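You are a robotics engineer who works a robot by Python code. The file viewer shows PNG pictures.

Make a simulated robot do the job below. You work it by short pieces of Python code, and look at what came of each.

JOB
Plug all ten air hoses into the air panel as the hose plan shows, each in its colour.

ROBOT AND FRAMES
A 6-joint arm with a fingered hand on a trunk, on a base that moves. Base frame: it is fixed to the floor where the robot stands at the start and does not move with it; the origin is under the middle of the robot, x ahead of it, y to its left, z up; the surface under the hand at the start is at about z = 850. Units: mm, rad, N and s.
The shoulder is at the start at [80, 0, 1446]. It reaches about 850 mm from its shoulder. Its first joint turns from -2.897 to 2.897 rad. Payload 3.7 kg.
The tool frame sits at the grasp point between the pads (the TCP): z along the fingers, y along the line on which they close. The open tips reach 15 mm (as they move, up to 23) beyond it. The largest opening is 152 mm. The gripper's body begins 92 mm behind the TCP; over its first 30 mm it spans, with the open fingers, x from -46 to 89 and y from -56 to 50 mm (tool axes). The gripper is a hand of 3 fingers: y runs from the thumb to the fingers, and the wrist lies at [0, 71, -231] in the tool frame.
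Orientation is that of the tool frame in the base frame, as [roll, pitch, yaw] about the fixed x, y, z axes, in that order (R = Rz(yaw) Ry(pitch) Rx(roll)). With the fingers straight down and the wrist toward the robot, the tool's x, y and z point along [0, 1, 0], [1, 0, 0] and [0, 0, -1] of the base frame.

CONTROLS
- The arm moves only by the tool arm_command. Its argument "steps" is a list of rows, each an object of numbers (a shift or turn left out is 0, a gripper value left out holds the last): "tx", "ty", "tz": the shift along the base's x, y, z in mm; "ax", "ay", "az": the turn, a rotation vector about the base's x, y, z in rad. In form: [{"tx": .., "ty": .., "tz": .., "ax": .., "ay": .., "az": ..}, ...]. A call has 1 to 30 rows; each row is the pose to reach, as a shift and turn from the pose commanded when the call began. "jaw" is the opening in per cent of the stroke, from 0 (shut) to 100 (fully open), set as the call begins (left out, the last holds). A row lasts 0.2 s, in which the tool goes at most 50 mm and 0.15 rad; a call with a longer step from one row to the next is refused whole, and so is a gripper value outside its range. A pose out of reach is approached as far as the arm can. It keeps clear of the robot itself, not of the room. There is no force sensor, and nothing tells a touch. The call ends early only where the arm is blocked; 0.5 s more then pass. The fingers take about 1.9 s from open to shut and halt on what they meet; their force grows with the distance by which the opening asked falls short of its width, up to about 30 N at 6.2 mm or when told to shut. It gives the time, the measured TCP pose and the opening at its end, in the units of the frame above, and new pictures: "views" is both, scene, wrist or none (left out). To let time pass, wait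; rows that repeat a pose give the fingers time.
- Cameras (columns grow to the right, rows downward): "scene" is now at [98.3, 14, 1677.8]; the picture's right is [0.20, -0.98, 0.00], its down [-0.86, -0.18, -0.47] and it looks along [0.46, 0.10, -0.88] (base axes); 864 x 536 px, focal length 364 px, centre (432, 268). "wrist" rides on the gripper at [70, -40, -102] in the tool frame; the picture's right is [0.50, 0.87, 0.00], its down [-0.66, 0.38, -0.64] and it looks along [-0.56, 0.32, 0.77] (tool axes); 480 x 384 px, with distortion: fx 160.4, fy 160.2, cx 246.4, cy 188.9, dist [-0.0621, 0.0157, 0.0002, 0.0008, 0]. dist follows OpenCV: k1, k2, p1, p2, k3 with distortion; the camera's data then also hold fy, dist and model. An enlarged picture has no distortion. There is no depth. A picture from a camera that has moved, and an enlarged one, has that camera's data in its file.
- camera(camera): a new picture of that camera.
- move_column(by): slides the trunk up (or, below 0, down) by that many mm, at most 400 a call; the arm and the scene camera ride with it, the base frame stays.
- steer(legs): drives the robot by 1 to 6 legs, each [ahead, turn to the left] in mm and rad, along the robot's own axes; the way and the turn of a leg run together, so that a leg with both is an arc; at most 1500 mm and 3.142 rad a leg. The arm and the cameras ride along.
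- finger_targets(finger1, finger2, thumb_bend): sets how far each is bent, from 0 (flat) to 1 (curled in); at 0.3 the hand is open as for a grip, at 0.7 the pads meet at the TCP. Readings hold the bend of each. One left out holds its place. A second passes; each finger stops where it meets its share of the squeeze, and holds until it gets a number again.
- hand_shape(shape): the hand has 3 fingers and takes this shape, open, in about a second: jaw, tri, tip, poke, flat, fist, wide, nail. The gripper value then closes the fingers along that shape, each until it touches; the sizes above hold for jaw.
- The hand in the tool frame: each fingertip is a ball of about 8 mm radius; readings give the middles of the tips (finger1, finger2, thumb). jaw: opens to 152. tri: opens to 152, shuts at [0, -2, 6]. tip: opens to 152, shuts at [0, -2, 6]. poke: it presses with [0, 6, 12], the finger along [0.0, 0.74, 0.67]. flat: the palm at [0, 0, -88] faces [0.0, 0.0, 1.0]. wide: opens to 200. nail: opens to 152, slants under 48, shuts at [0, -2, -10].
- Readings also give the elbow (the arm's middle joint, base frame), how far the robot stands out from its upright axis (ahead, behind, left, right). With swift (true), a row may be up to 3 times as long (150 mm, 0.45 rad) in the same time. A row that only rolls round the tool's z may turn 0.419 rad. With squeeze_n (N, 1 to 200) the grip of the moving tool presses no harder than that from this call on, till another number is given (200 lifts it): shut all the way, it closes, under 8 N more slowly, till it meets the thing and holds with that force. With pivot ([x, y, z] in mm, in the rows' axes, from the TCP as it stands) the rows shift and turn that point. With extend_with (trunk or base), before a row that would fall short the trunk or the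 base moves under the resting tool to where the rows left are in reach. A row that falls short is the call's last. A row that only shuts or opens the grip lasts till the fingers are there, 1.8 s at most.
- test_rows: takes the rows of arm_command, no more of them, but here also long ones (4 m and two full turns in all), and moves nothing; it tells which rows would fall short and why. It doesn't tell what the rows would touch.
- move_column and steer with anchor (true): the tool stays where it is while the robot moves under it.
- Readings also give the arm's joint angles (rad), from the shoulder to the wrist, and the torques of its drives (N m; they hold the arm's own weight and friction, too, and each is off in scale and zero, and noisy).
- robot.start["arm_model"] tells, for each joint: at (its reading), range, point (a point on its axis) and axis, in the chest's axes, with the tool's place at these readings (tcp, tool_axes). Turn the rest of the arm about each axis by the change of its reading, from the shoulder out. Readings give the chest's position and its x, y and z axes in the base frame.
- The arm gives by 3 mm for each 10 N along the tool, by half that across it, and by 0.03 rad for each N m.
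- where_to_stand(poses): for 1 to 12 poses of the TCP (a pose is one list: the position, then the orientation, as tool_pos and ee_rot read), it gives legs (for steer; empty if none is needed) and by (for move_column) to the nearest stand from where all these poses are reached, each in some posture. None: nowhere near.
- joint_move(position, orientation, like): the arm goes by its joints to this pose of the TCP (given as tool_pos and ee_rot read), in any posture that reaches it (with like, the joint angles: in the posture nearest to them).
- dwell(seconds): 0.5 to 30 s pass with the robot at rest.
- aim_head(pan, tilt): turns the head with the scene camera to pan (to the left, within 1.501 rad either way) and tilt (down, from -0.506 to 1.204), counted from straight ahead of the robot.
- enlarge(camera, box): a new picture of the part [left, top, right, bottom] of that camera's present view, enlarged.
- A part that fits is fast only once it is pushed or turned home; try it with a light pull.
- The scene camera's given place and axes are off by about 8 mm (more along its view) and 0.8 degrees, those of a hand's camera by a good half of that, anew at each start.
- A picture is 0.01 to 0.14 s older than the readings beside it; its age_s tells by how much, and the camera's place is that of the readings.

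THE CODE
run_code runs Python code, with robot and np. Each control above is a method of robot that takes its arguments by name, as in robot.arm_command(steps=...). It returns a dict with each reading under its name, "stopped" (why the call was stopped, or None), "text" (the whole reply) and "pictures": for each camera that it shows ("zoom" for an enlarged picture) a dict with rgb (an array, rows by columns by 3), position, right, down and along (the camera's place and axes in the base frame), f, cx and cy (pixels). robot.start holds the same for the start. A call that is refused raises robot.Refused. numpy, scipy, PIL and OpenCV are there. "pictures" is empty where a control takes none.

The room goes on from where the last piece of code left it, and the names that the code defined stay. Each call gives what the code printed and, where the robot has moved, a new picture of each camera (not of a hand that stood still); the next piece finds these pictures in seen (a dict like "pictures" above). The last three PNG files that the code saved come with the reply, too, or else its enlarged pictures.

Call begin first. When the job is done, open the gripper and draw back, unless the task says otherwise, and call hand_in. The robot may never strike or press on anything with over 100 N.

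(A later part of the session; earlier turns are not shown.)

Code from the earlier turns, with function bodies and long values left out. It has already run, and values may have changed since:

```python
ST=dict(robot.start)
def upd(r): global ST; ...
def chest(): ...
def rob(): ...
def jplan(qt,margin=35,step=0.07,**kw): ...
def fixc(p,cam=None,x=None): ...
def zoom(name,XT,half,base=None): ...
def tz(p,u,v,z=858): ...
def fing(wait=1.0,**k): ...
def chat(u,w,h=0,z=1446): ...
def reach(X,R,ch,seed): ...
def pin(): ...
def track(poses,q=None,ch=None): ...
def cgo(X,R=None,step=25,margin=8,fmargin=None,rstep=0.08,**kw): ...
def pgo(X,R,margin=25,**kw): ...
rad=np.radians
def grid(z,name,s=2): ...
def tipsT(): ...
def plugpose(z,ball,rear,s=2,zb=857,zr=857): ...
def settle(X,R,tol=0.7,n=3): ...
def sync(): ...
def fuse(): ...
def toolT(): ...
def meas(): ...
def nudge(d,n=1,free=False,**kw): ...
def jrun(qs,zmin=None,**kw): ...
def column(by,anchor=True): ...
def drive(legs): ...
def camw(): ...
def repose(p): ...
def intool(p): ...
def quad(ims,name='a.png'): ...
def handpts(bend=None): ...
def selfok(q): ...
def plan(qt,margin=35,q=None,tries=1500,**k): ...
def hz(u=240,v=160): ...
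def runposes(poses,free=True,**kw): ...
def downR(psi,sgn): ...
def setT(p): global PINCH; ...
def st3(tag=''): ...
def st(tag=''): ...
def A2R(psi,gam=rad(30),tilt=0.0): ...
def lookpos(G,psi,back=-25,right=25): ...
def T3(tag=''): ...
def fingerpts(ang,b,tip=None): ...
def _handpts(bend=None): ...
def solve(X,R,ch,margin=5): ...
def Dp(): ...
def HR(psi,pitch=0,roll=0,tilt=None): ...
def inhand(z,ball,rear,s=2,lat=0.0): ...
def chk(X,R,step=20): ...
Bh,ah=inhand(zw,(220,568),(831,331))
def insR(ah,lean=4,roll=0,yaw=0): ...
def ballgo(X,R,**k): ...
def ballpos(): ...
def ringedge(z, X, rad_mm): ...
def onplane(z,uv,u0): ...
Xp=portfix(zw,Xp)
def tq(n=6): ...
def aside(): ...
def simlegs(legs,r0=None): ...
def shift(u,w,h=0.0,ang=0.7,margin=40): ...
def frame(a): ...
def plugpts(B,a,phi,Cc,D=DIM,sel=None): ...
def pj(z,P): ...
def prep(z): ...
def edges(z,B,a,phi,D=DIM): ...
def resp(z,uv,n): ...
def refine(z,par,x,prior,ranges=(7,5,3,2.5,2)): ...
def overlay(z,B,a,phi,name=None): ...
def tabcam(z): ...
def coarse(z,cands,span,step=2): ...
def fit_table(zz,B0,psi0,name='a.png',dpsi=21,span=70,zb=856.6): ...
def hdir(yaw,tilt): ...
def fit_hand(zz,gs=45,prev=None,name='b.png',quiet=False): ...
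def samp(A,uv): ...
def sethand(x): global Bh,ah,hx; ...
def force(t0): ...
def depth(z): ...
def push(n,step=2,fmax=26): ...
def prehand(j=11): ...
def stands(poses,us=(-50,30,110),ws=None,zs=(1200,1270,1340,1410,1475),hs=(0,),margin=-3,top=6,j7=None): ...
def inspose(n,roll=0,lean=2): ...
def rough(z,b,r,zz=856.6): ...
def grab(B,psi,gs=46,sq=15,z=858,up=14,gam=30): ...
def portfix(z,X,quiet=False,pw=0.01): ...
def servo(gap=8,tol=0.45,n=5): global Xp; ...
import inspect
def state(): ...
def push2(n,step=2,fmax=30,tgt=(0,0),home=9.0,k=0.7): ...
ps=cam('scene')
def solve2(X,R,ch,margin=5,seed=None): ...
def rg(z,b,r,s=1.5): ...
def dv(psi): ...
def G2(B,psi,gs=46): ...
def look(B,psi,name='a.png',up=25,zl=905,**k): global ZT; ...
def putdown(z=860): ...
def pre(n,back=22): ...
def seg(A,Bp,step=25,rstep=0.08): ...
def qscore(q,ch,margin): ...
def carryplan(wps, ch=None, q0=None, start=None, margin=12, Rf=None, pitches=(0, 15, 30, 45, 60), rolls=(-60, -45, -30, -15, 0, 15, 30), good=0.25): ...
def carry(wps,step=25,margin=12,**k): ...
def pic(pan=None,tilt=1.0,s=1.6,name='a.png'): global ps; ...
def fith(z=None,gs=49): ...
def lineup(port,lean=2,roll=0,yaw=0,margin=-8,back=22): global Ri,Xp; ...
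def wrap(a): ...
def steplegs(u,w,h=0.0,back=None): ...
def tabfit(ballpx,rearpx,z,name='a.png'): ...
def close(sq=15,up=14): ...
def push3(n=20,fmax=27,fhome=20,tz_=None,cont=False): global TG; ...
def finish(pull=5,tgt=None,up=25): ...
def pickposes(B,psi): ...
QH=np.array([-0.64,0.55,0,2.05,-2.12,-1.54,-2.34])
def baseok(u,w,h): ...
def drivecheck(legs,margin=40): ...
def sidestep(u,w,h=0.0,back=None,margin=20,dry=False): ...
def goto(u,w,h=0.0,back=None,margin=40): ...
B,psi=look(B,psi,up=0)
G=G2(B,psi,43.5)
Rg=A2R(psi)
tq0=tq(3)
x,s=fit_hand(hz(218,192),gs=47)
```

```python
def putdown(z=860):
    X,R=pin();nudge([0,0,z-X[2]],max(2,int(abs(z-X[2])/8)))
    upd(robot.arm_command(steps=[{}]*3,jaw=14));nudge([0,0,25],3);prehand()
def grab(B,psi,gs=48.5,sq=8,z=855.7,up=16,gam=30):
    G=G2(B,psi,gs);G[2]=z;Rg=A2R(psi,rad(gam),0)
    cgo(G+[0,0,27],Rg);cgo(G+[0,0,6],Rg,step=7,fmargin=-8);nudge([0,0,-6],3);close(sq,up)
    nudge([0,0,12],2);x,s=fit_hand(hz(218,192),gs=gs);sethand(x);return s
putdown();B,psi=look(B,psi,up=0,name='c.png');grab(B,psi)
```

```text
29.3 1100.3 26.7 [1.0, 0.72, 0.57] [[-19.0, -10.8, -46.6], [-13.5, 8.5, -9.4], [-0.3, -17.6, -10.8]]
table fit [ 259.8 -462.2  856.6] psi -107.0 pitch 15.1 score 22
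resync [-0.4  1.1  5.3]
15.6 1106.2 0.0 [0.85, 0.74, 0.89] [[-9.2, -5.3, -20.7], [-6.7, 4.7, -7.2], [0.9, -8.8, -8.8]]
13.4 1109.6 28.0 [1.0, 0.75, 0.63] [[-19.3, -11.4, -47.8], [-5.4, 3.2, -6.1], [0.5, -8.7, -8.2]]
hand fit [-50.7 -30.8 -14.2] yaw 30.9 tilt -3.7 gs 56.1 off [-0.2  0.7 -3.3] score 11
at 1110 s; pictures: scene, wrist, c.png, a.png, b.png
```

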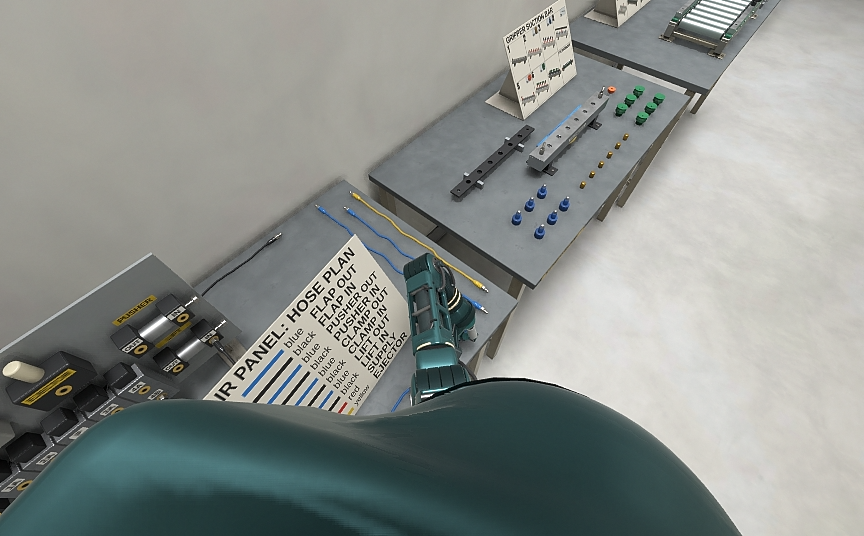

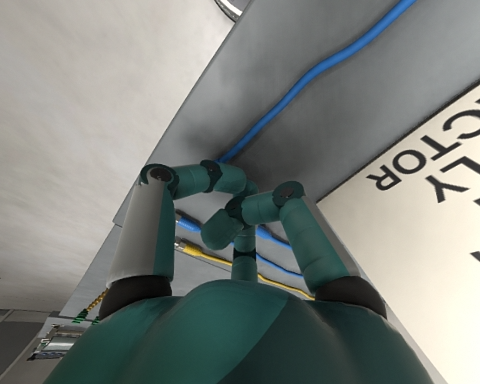

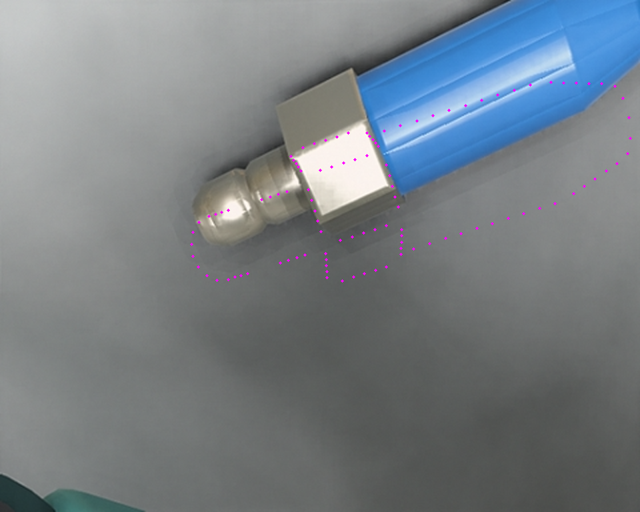

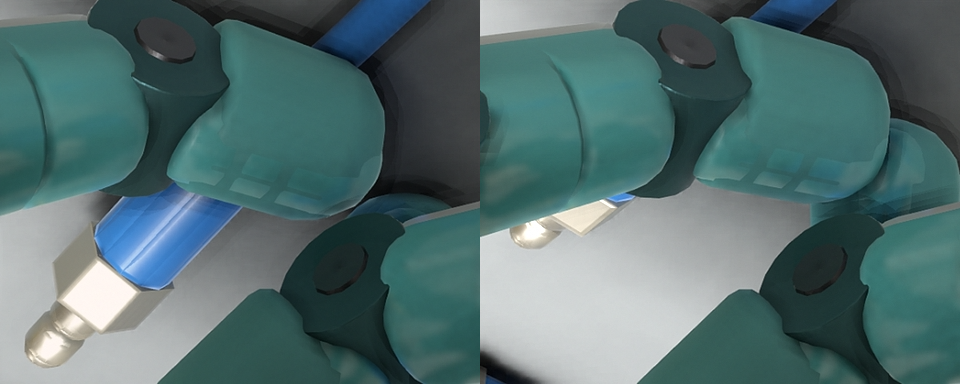

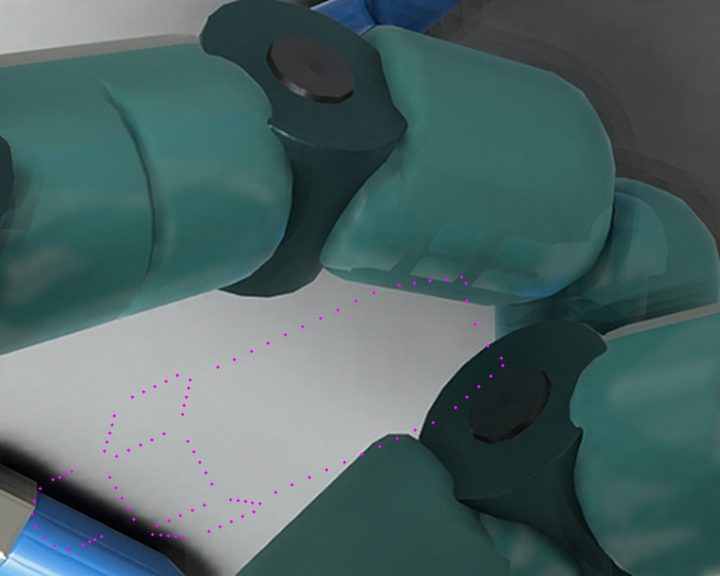

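```python
def look(B,psi,name='a.png',up=25,zl=905,lpsi=None,smin=45,**k):
    for it in range(3):
        hp=psi if lpsi is None else lpsi;M=B-22*dv(psi)
        R=A2R(hp,rad(30),0);X=lookpos(M-13*dv(hp),hp,-32,-25);X[2]=zl
        if it==0:
            try: cgo(X+[0,0,up],R,rstep=0.1,**k)
            except AssertionError as e: print('cart:',e);pgo(X+[0,0,up],R,margin=10)
        cgo(X,R,**k);global ZT;ZT=z=repose(zoom('wrist',M,40))
        B1,p1,s=fit_table2(z,B,psi,name)
        if s>=smin: return B1,p1
        best=None;zw=repose(zoom('wrist',M,70))
        for du,dw in ((0,0),(14,0),(-14,0),(0,14),(0,-14)):
            r=fit_table2(zw,B+[du,dw,0],psi,name,quiet=True)
            if best is None or r[2]>best[2]: best=r
        print('wide',best);B,psi=best[:2]
    raise RuntimeError('plug not fitted')
src=inspect.getsource(fit_table).replace('def fit_table(zz,B0,psi0,name=\'a.png\',','def fit_table2(zz,B0,psi0,name=\'a.png\',quiet=False,').replace("    print('table fit'","    if not quiet: print('table fit'").replace(";return B,x[2]","\n    return B,x[2],best[1]")
exec(src)
prehand();B,psi=look(np.array([256,-462,856.6]),rad(-89),up=0,name='c.png');grab(B,psi)
```

```text
28.0 1114.2 27.0 [1.0, 0.72, 0.58] [[-18.1, -11.5, -47.0], [-13.3, 8.2, -9.4], [0.2, -16.3, -10.3]]
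resync [ 0.  -2.  -4.6]
table fit [ 253.1 -466.4  856.8] psi -94.3 pitch -0.2 score 71
23.5 1119.7 3.0 [0.83, 0.73, 0.6] [[-3.6, -3.1, -19.8], [-11.8, 7.0, -9.0], [0.2, -13.2, -8.3]]
19.4 1124.3 26.2 [1.0, 0.74, 0.92] [[-19.0, -10.9, -47.6], [-9.7, 5.4, -11.7], [0.1, -11.2, -10.0]]
hand fit [-50.4 -26.7  -1.5] yaw 28.4 tilt 5.4 gs 52.1 off [-0.   0.9  4.5] score 57
at 1125 s; pictures: scene, wrist, c.png, a.png, b.png
```

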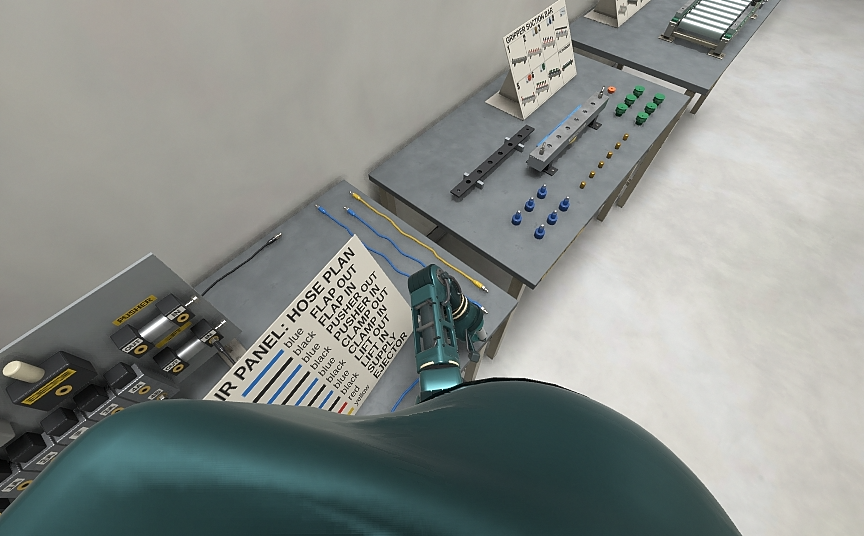

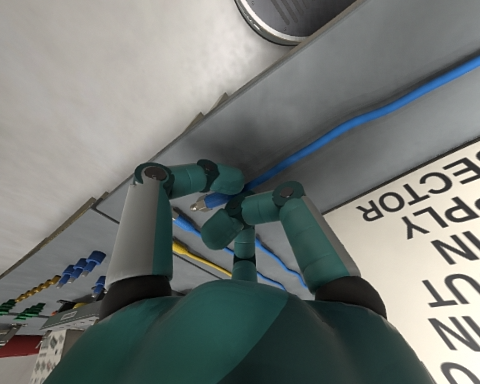

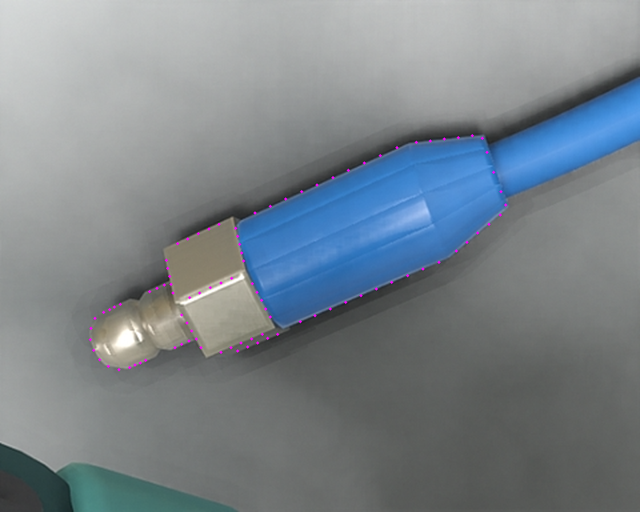

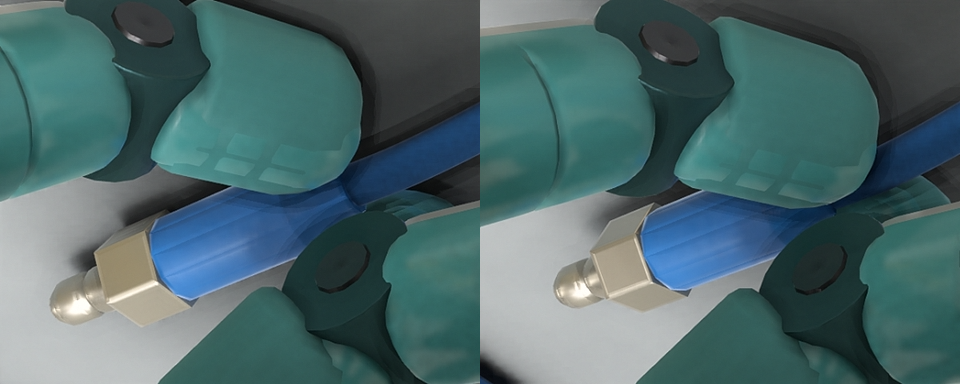

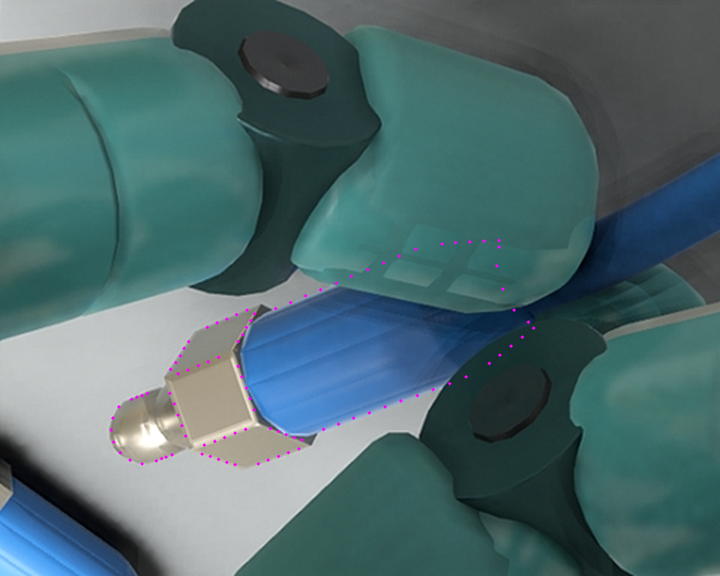

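```python
carry([([280,-420,960],-80,None,None),([290,-410,1100],-65,None,None),([295,-410,1250],-58,None,None),([290,-420,1400],-56,45,-60)]);T3(Dp())
pic(0.4,0.9,name=None)
```

```text
[([280.0, -420.0, 960.0], -80, 30, 0, 0.26), ([290.0, -410.0, 1100.0], -65, 45, -15, 0.25), ([295.0, -410.0, 1250.0], -58, 45, -30, 0.22), ([290.0, -420.0, 1400.0], -56, np.int64(45), np.int64(-60), 0.28)] [-1.05  0.62  0.    1.9  -2.17 -1.61 -2.29]
18.7 1131.0 26.1 [1.0, 0.74, 0.92] [[-19.0, -10.9, -47.6], [-9.7, 5.4, -11.7], [-0.1, -10.6, -11.1]]
at 1132 s; pictures: scene, wrist
```

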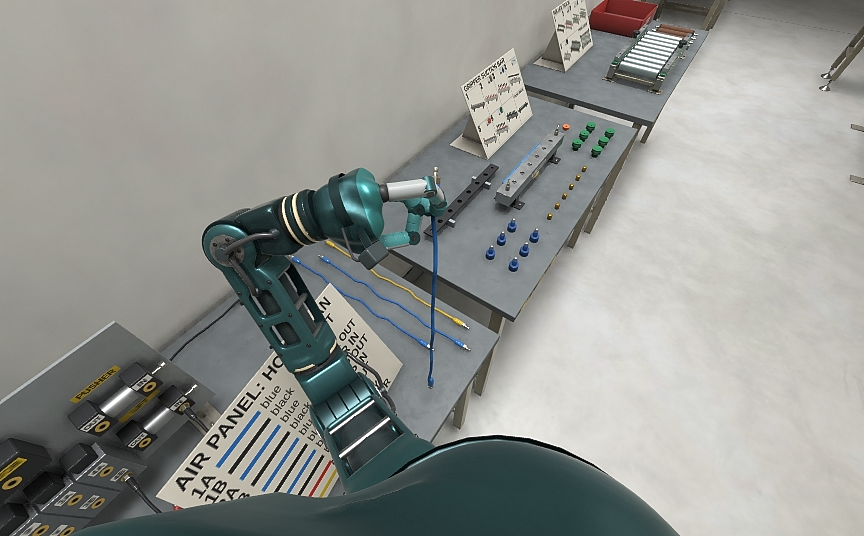

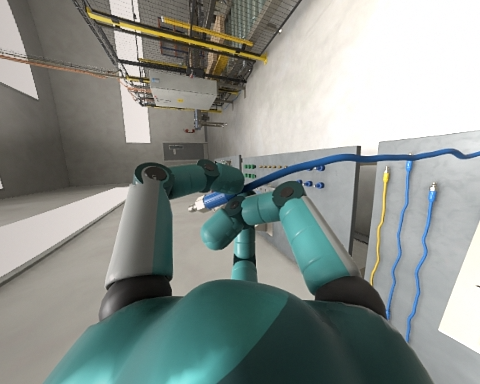

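```python
src=inspect.getsource(carryplan).replace("        for p_ in (pitches if pi is None else np.atleast_1d(pi)):","        for ps,p_ in [(a,b) for a in np.atleast_1d(ps).tolist() for b in (pitches if pi is None else np.atleast_1d(pi).tolist())]:").replace("np.atleast_1d(ro)","np.atleast_1d(ro).tolist()").replace("pitches=(0,15,30,45,60)","pitches=(0,15,30,45,60,75)")
exec(src)
jplan(QH);goto(-140,250,0.0,back=True);T3(Dp())
ch=chat(-20,250,0,chest()[0][2]);q=np.array(ST['joint angles']);X,R=pin();X=X+[120,0,0]
wps=[([330,590,1410],(0,20,40),(60,75),None),([350,560,1350],(0,20,40),(45,60,75),None),([430,465,1240],(-20,0,20),None,None),([495,380,1130],(-20,0),None,None),([525,330,1040],0,(2,15),(0,-15)),([530,320,1012],0,2,0)]
pl=carryplan(wps,ch=ch,q0=q,start=(X,R))
```

```text
rob [-138.67  246.62   -0.03]
18.4 1142.9 26.0 [1.0, 0.74, 0.92] [[-19.0, -10.9, -47.6], [-9.7, 5.4, -11.7], [0.3, -10.0, -11.4]]
[([330.0, 590.0, 1410.0], 40, 60, -60, 0.25), ([350.0, 560.0, 1350.0], 40, 45, -45, 0.31), ([430.0, 465.0, 1240.0], 20, 45, -15, 0.31), ([495.0, 380.0, 1130.0], 0, 30, 0, 0.28), ([525.0, 330.0, 1040.0], 0, 15, 0, 0.34), ([530.0, 320.0, 1012.0], 0, 2, 0, 0.36)] [-0.3   0.45  0.    1.43 -0.69 -1.64 -1.92]
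at 1143 s; pictures: scene, wrist
```

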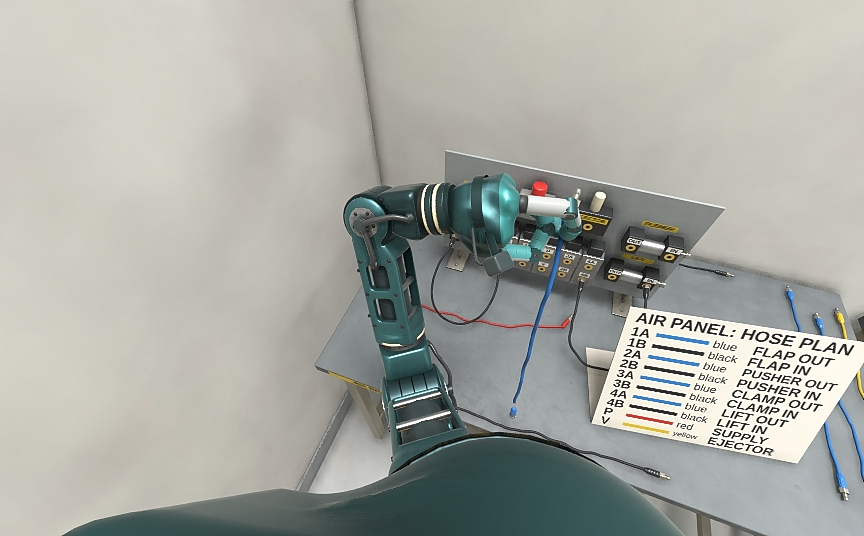

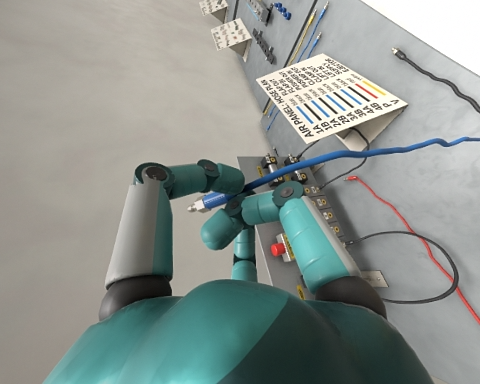

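```python
goto(-20,rob()[1],0.0)
carry([([340,430,1410],(10,20,30),(45,60),None),([315,640,1410],(30,45,60),(60,75),None)]);upd(robot.dwell(seconds=1.5));pic(0.9,1.1,name=None);T3(Dp())
```

```text
rob [-18.94 245.8    0.  ]
[([340.0, 430.0, 1410.0], 20, 45, -45, 0.38), ([315.0, 640.0, 1410.0], 30, 60, -30, 0.24)] [-1.49  0.81  0.    1.69 -1.99 -1.77 -1.88]
18.4 1156.7 26.1 [1.0, 0.74, 0.93] [[-19.0, -10.9, -47.6], [-9.7, 5.4, -11.7], [0.3, -10.0, -11.4]]
at 1157 s; pictures: scene, wrist
```

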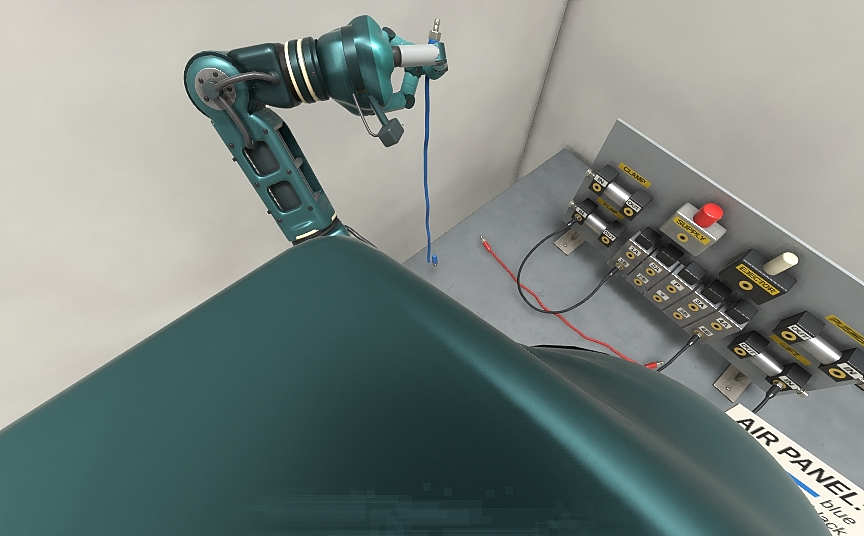

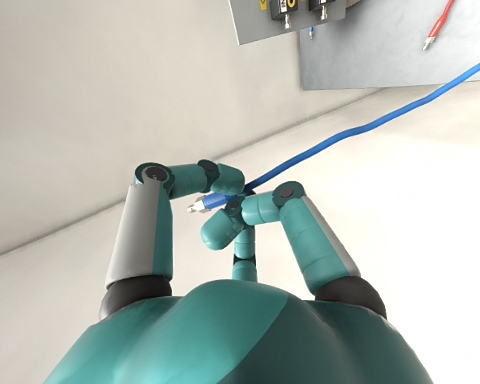

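```python
def zpx(u,v,half=70,name='scene'):
    H,Wd=(536,864) if name=='scene' else (384,480);hh=half*H/Wd;u=min(max(u,half),Wd-half);v=min(max(v,hh),H-hh)
    z=robot.enlarge(camera=name,box=[float(u-half),float(v-hh),float(u+half),float(v+hh)])['pictures']['zoom'];z['cam']=name;return fixc(z) if name=='scene' else repose(z)
z=zpx(432,255);grid(z,'a.png',1)
for zz in (860,880,900,920): print(tz(ps,433,262,zz).round())
```

```text
[323. 643. 860.]
[317. 634. 880.]
[310. 626. 900.]
[304. 618. 920.]
at 1160 s; pictures: a.png
```

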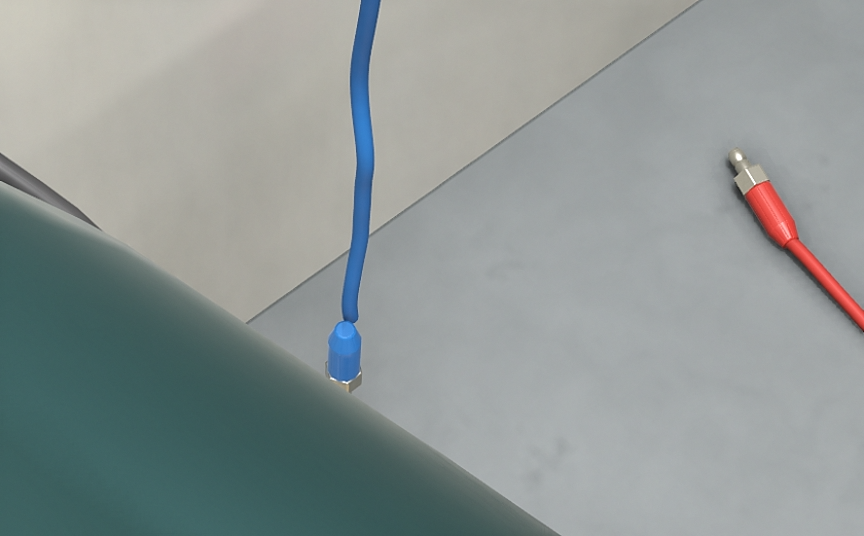

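```python
carry([([285,640,1395],30,60,-30)],step=8);upd(robot.dwell(seconds=4));ims=[]
carry([([292,632,1372],30,60,-30),([325,590,1340],(20,30),(45,60),None)],step=10);ims.append(zoom('scene',[300,590,870],90)['rgb'])
carry([([415,480,1245],(0,20),None,None)],step=15);ims.append(zoom('scene',[320,560,870],90)['rgb'])
carry([([490,385,1130],(-20,0),None,None),([525,330,1040],0,(2,15),(0,-15)),([530,320,1014],0,4,0)],step=15);ims.append(zoom('scene',[320,560,870],90)['rgb']);quad(ims);T3(Dp());fith()
```

```text
[([285.0, 640.0, 1395.0], 30, 60, -30, 0.19)] [-1.56  0.78  0.    1.68 -2.04 -1.82 -1.87]
[([292.0, 632.0, 1372.0], 30, 60, -30, 0.18), ([325.0, 590.0, 1340.0], 30, 60, -30, 0.24)] [-1.46  0.57  0.    1.87 -1.95 -1.77 -1.82]
[([415.0, 480.0, 1245.0], 20, 60, -15, 0.28)] [-1.12  0.19  0.    2.16 -1.58 -1.61 -1.6 ]
[([490.0, 385.0, 1130.0], 0, 45, 0, 0.4), ([525.0, 330.0, 1040.0], 0, 15, 0, 0.4), ([530.0, 320.0, 1014.0], 0, 4, 0, 0.37)] [-0.32  0.43  0.    1.47 -0.7  -1.64 -1.9 ]
18.4 1181.4 26.2 [1.0, 0.74, 0.92] [[-19.0, -10.9, -47.6], [-9.7, 5.4, -11.7], [0.3, -10.0, -11.4]]
hand fit [-49.9 -27.1  -5.7] yaw 28.2 tilt 2.0 gs 51.7 off [ 0.4 -0.4  4. ] score 51
at 1181 s; pictures: scene, wrist, a.png, b.png
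```

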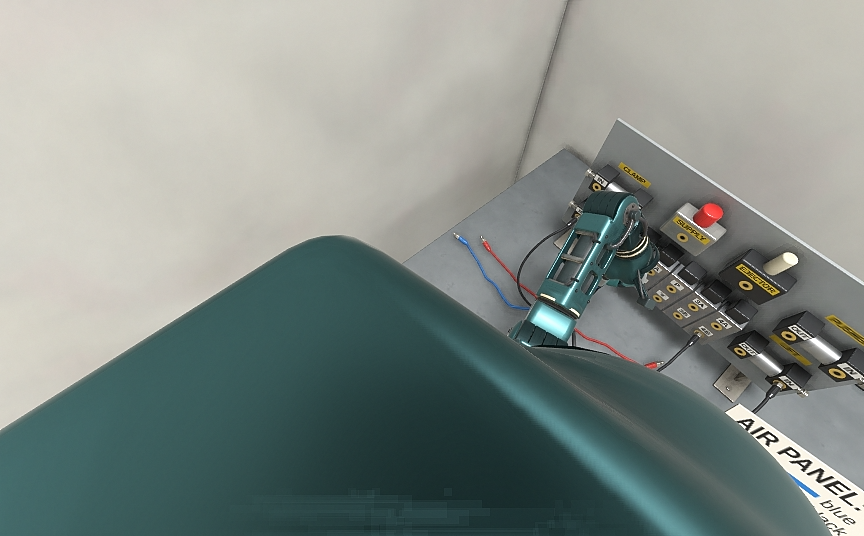

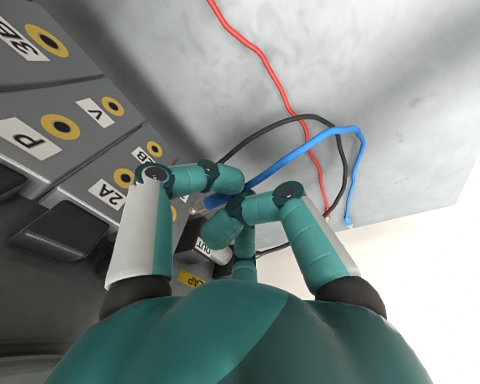

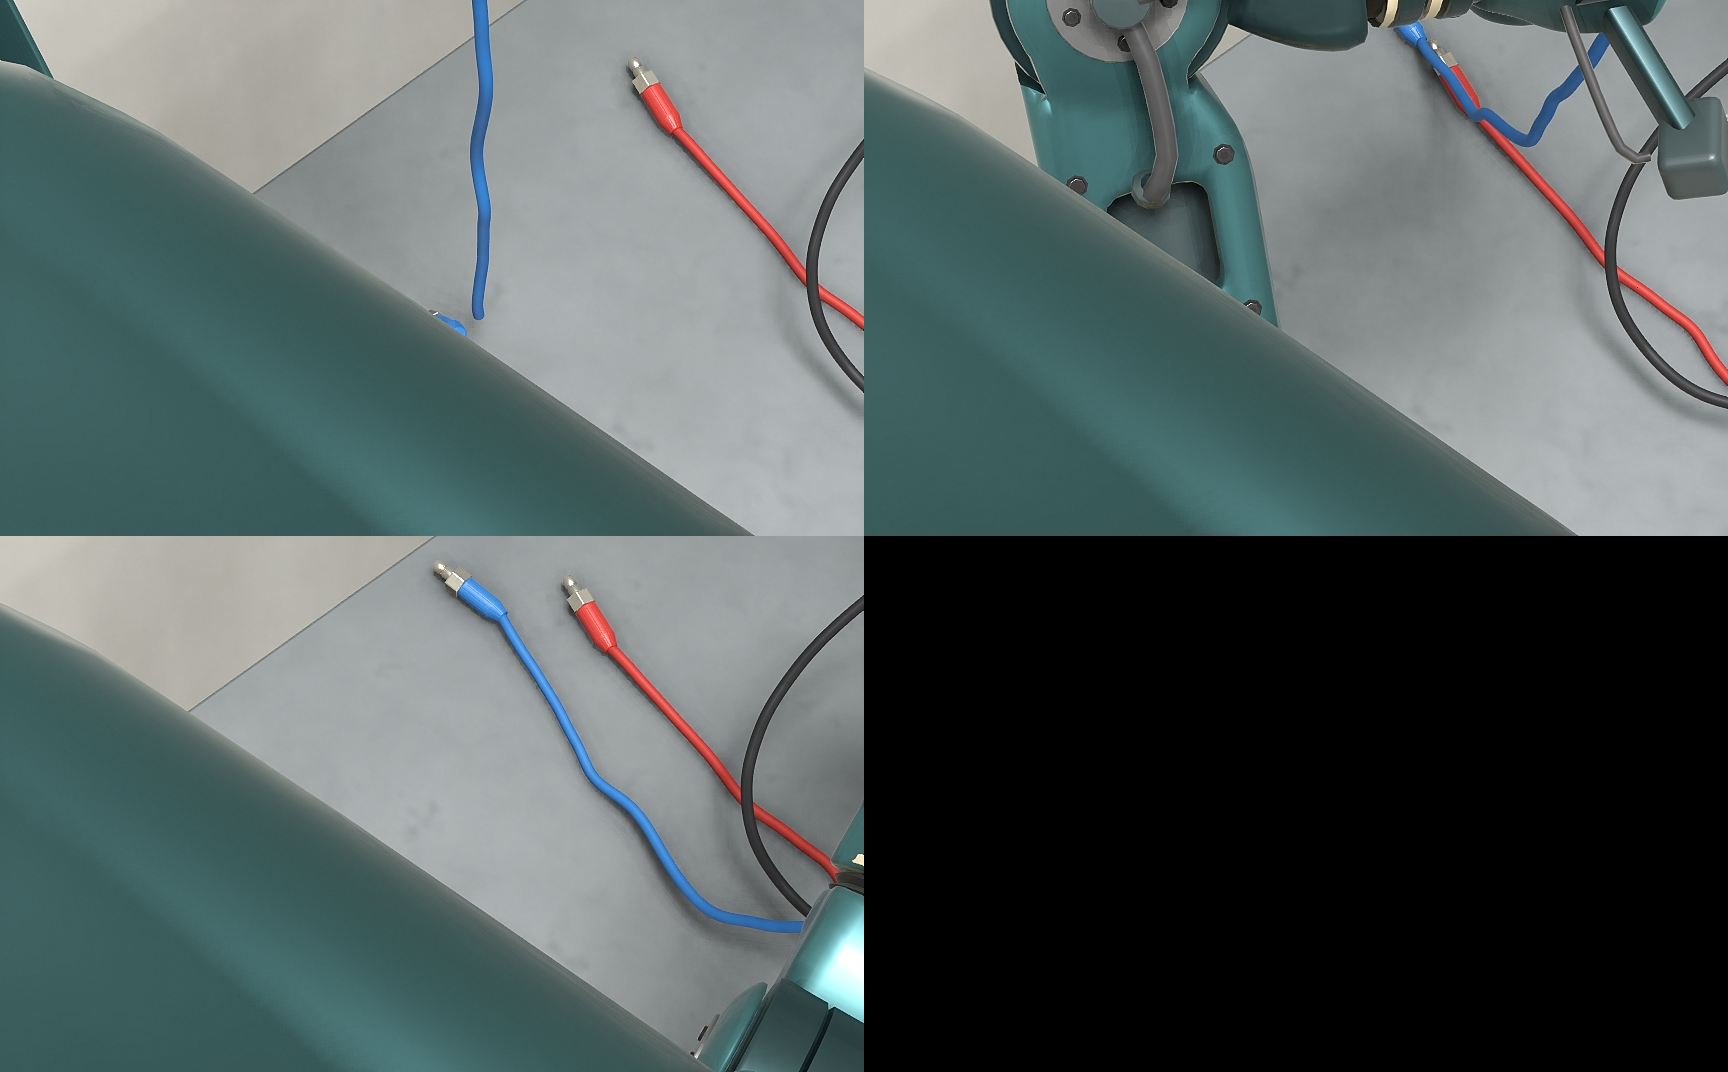

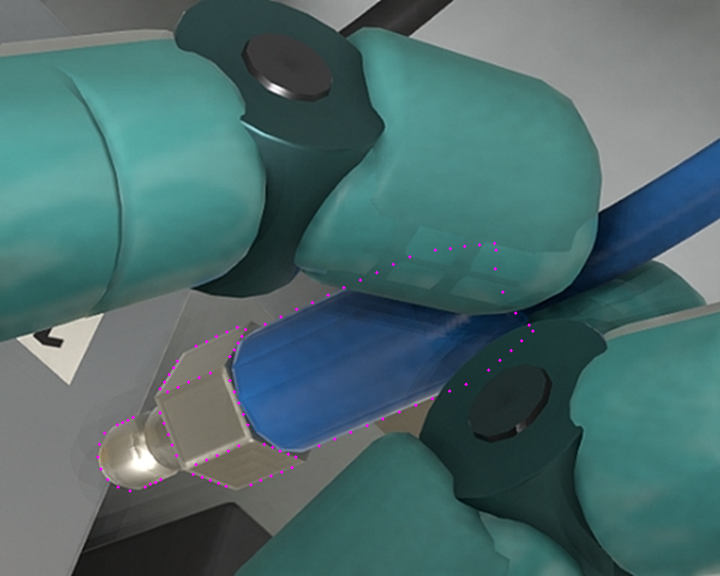

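```python
def plugin(port,roll=0,lean=None,back=22,yaw=0):
    global tq0
    if lean is None: lean=max(1.5,1.5+np.degrees(np.arcsin(ah[2])))
    lineup(port,lean=lean,roll=roll,back=back,yaw=yaw);tq0=tq(2)
    assert servo(),'servo'
    return push3()
ok=plugin('1A')
```

```text
ring [ 617.7  318.7 1005.1] 45
hand fit [-51.3 -26.9  -4.2] yaw 28.3 tilt 2.1 gs 52.9 off [-0.   0.4  5.4] score 49
ring [ 618.2  320.2 1006.1] 61
servo err [-1.  -0.7  0.6]
servo err [-1.1 -0.8  0.7]
servo err [ 0.8 -0.2 -0. ]
-1:[-1.0, -0.7, 0.2]/62 F2 D18.4
1:[0.5, -0.8, -0.4]/60 F3 D18.4
3:[1.6, -0.7, 0.5]/61 F5 D18.4
5:[3.7, -0.5, 0.5]/57 F5 D18.4
7:[4.8, -0.2, -0.1]/49 F6 D18.4
9:[5.6, -0.0, -0.0]/48 F9 D18.4
11:[6.2, -0.2, 0.9]/44 F9 D18.4
13:[6.7, 0.4, 0.3]/44 F12 D18.4
15:[8.2, -0.4, 0.0]/42 F14 D18.4
17:[11.4, 0.4, 1.7]/39 F13 D18.4
19:[12.2, -0.3, 1.1]/39 F14 D18.4
21:[12.6, -0.1, 0.6]/39 F16 D18.4
23:[12.6, -0.3, 0.7]/32 F22 D18.4
home [0.  0.8]
at 1196 s; pictures: scene, wrist, b.png, a.png
```

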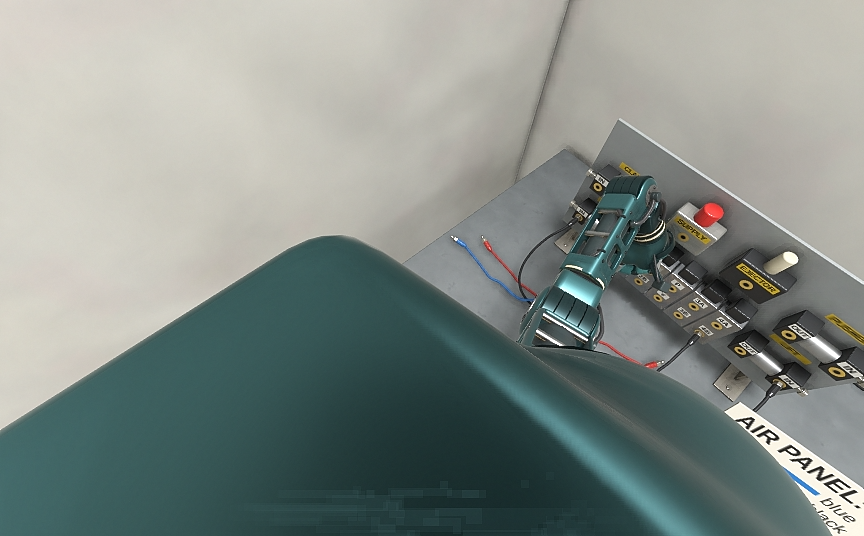

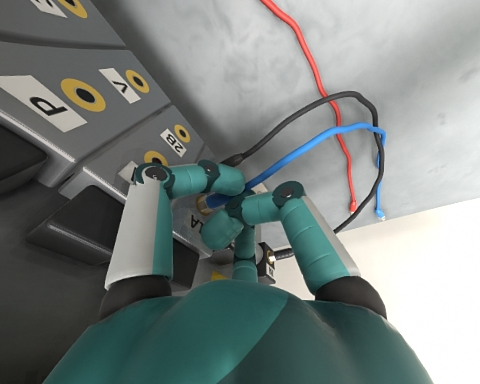

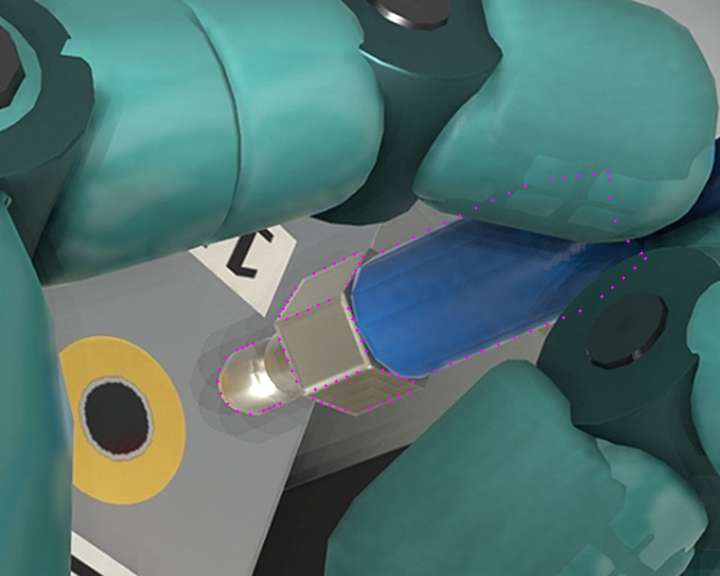

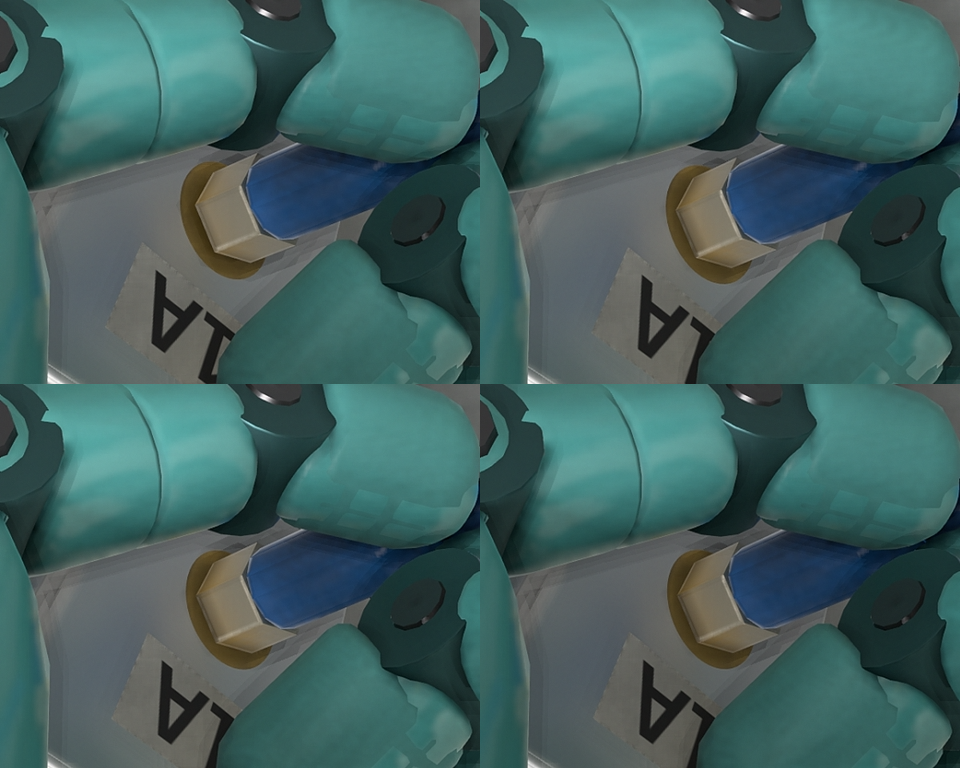

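```python
def finish(pull=5,tgt=None,up=25):
    r=depth(hz(205,200));d0=float(np.clip(r[0][0]-0.3,9,13)) if r else 10
    e=ballpos()-Xp;t=TG if tgt is None else np.array(tgt,float)
    nudge(np.r_[d0,t]-e,4);z0=hz(205,200);print('neutral',depth(z0),force(tq0).round(0))
    nudge([-pull,0,0],3);z1=hz(205,200);print('pull',depth(z1),force(tq0).round(0),Dp())
    nudge([pull,0,0],2)
    fing(finger2=0.6,thumb_bend=0.57);z2=hz(205,200)
    nudge([-5,0,0]);nudge(-up*toolT()[1][:,2],3)
    z3=zoom('wrist',Xp-[15,0,0],40);quad([z0['rgb'],z1['rgb'],z2['rgb'],z3['rgb']])
finish();carry([([520,300,1090],0,None,None),([440,200,1110],0,None,None)]);prehand();pic(name=None);zs=zoom('scene',[400,560,856],90,ps);grid(zs,'b.png',1.2)
```

```text
neutral (array([11.8, -0.4,  1.9]), 32) [ 5. -2.  2.]
pull (array([10.4, -0.3,  1.5]), 41) [-1. -2.  1.] 18.4
[([520.0, 300.0, 1090.0], 0, 15, 0, 0.3), ([440.0, 200.0, 1110.0], 0, 15, 0, 0.27)] [-0.05  0.13  0.    2.27 -0.63 -1.73 -2.28]
29.1 1209.2 27.0 [1.0, 0.71, 0.58] [[-17.9, -11.0, -46.8], [-15.3, 8.2, -10.1], [0.5, -16.2, -10.5]]
at 1209 s; pictures: scene, wrist, a.png, b.png
```

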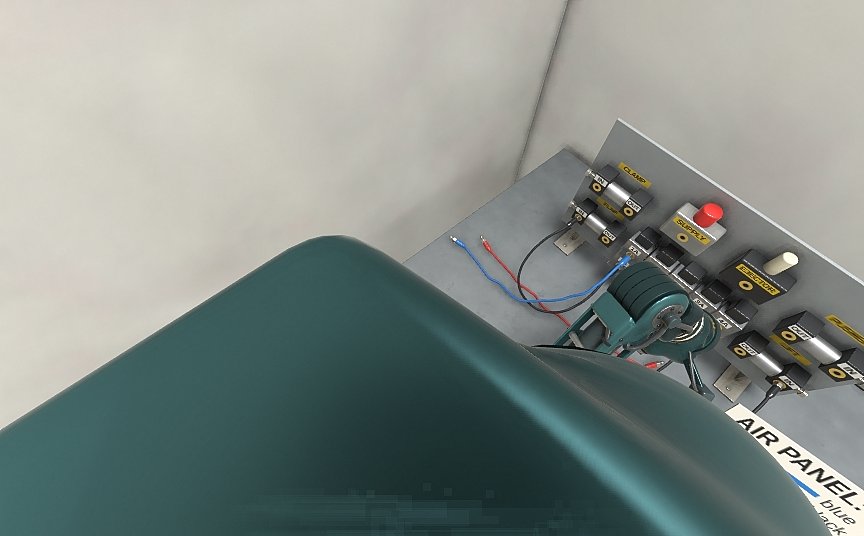

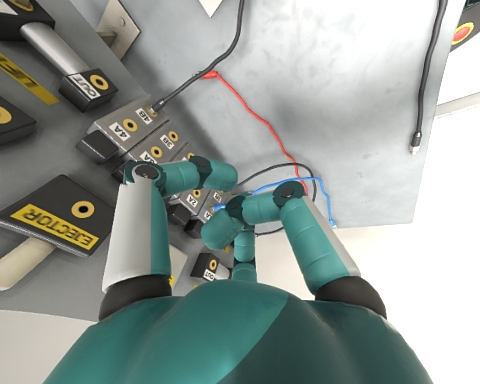

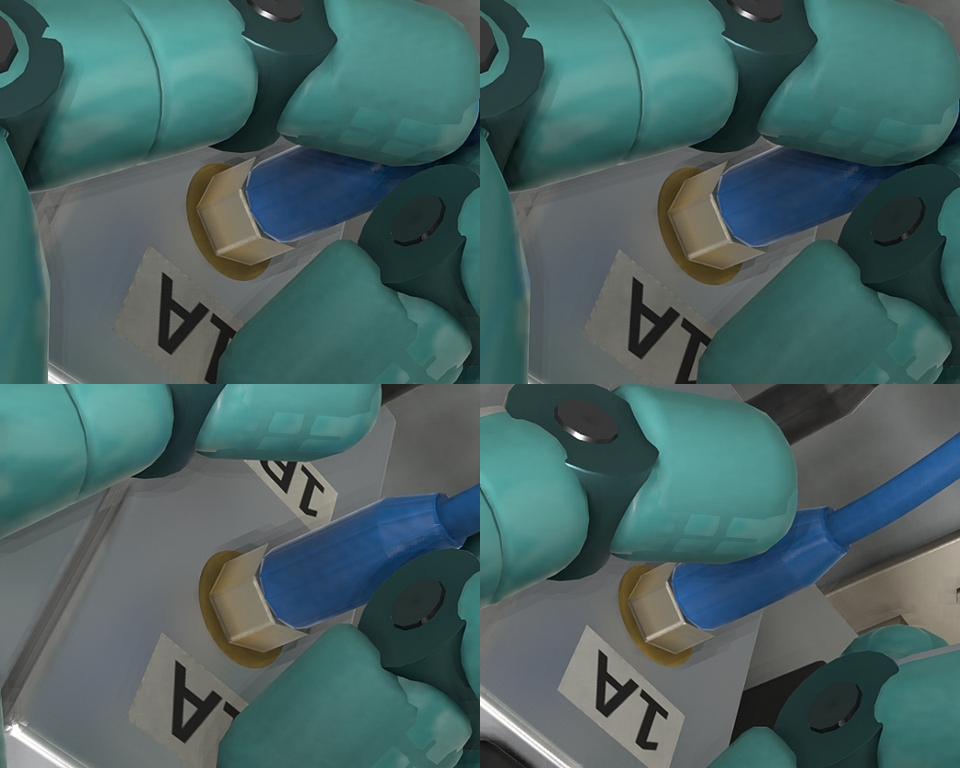

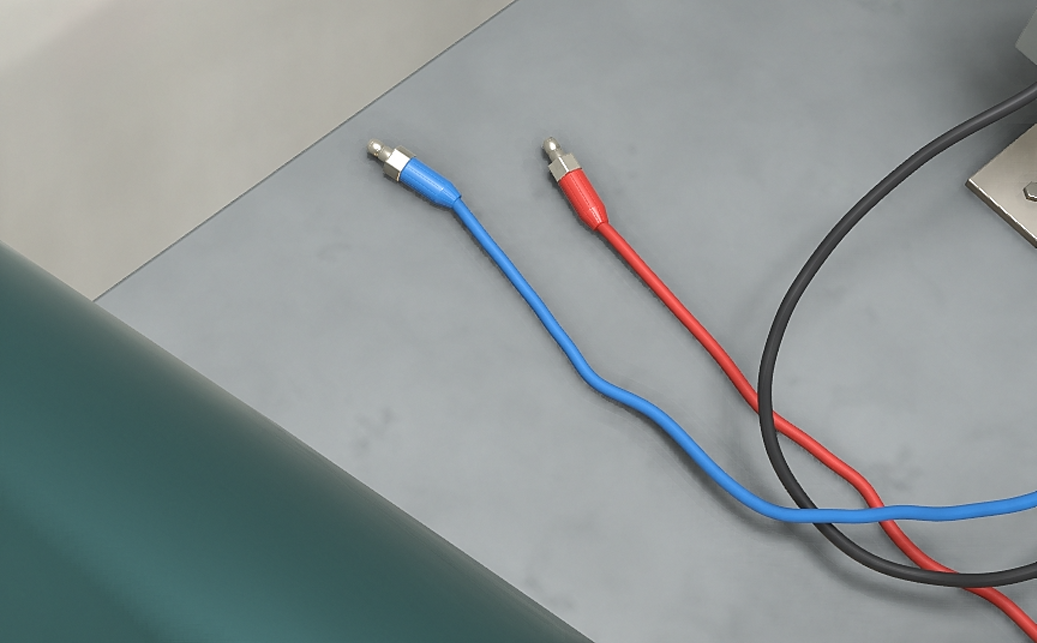

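```python
Bq,pq=rg(zs,(375,148),(458,200),1.2);rg(zs,(551,146),(603,228),1.2)
o=stands(pickposes(Bq,pq)+[inspose('FLAP OUT',-12)],us=(-20,30,80,130),ws=(150,200,250,300),zs=(1400,1475),j7=-1,margin=0,top=8)
o=stands(pickposes(Bq,pq),us=(-20,30,80,130),ws=(200,250,300),zs=(1400,1475),j7=-1,margin=0,top=8)
```

```text
rough [409.6 671.4 856.6] 103.8 47.8
rough [474.5 618.9 856.6] 76.4 49.5
(0.47, 130, 200, 0, 1475, array([-1.16,  0.38,  0.  ,  0.97, -0.38, -0.73, -2.54]))
(0.35, 80, 200, 0, 1475, array([-1.06,  0.48,  0.  ,  0.8 , -0.32, -0.63, -2.65]))
(0.35, 130, 250, 0, 1475, array([-1.11,  0.21,  0.  ,  1.22, -0.31, -0.79, -2.65]))
(0.33, 130, 200, 0, 1400, array([-1.16,  0.32,  0.  ,  1.35, -0.3 , -1.03, -2.67]))
(0.25, 130, 250, 0, 1400, array([-1.11,  0.18,  0.  ,  1.55, -0.25, -1.08, -2.75]))
(0.22, 80, 200, 0, 1400, array([-1.06,  0.4 ,  0.  ,  1.23, -0.23, -0.96, -2.78]))
(np.float64(0.21), 30, 200, 0, 1475, array([-0.96,  0.65,  0.  ,  0.46, -0.3 , -0.44, -2.72]))
(0.2, 80, 250, 0, 1475, array([-0.99,  0.3 ,  0.  ,  1.1 , -0.22, -0.72, -2.8 ]))
at 1209 s; pictures: none, as the robot has not moved
```

```python
carry([([490,330,1090],30,None,None)]);sidestep(115,rob()[1])
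carry([([420,560,990],85,None,None)]);B,psi=look(Bq,pq,up=20,name='c.png');grab(B,psi,gs=46)
```

```text
[([490.0, 330.0, 1090.0], 30, 15, 0, 0.34)] [-0.27  0.21  0.    2.07 -0.43 -1.52 -2.41]
rob [114.92 244.8   -0.  ] hand [ 490.  329. 1091.] None
[([420.0, 560.0, 990.0], 85, 0, -15, 0.18)] [-1.21  0.02  0.    1.88 -0.71 -1.28 -2.43]
table fit [406.8 670.2 856.5] psi 103.2 pitch 2.0 score 77
23.0 1223.7 3.7 [0.83, 0.72, 0.6] [[-4.2, -3.5, -19.3], [-11.9, 6.4, -9.6], [-0.4, -13.5, -8.9]]
15.3 1227.8 23.9 [1.0, 0.75, 0.94] [[-18.4, -11.1, -47.2], [-9.0, 4.7, -12.4], [0.3, -7.5, -12.5]]
hand fit [-41.5 -37.4  -7.6] yaw 44.0 tilt -1.1 gs 51.6 off [-0.  -0.2  5.9] score 12
at 1229 s; pictures: scene, wrist, c.png, a.png, b.png
```

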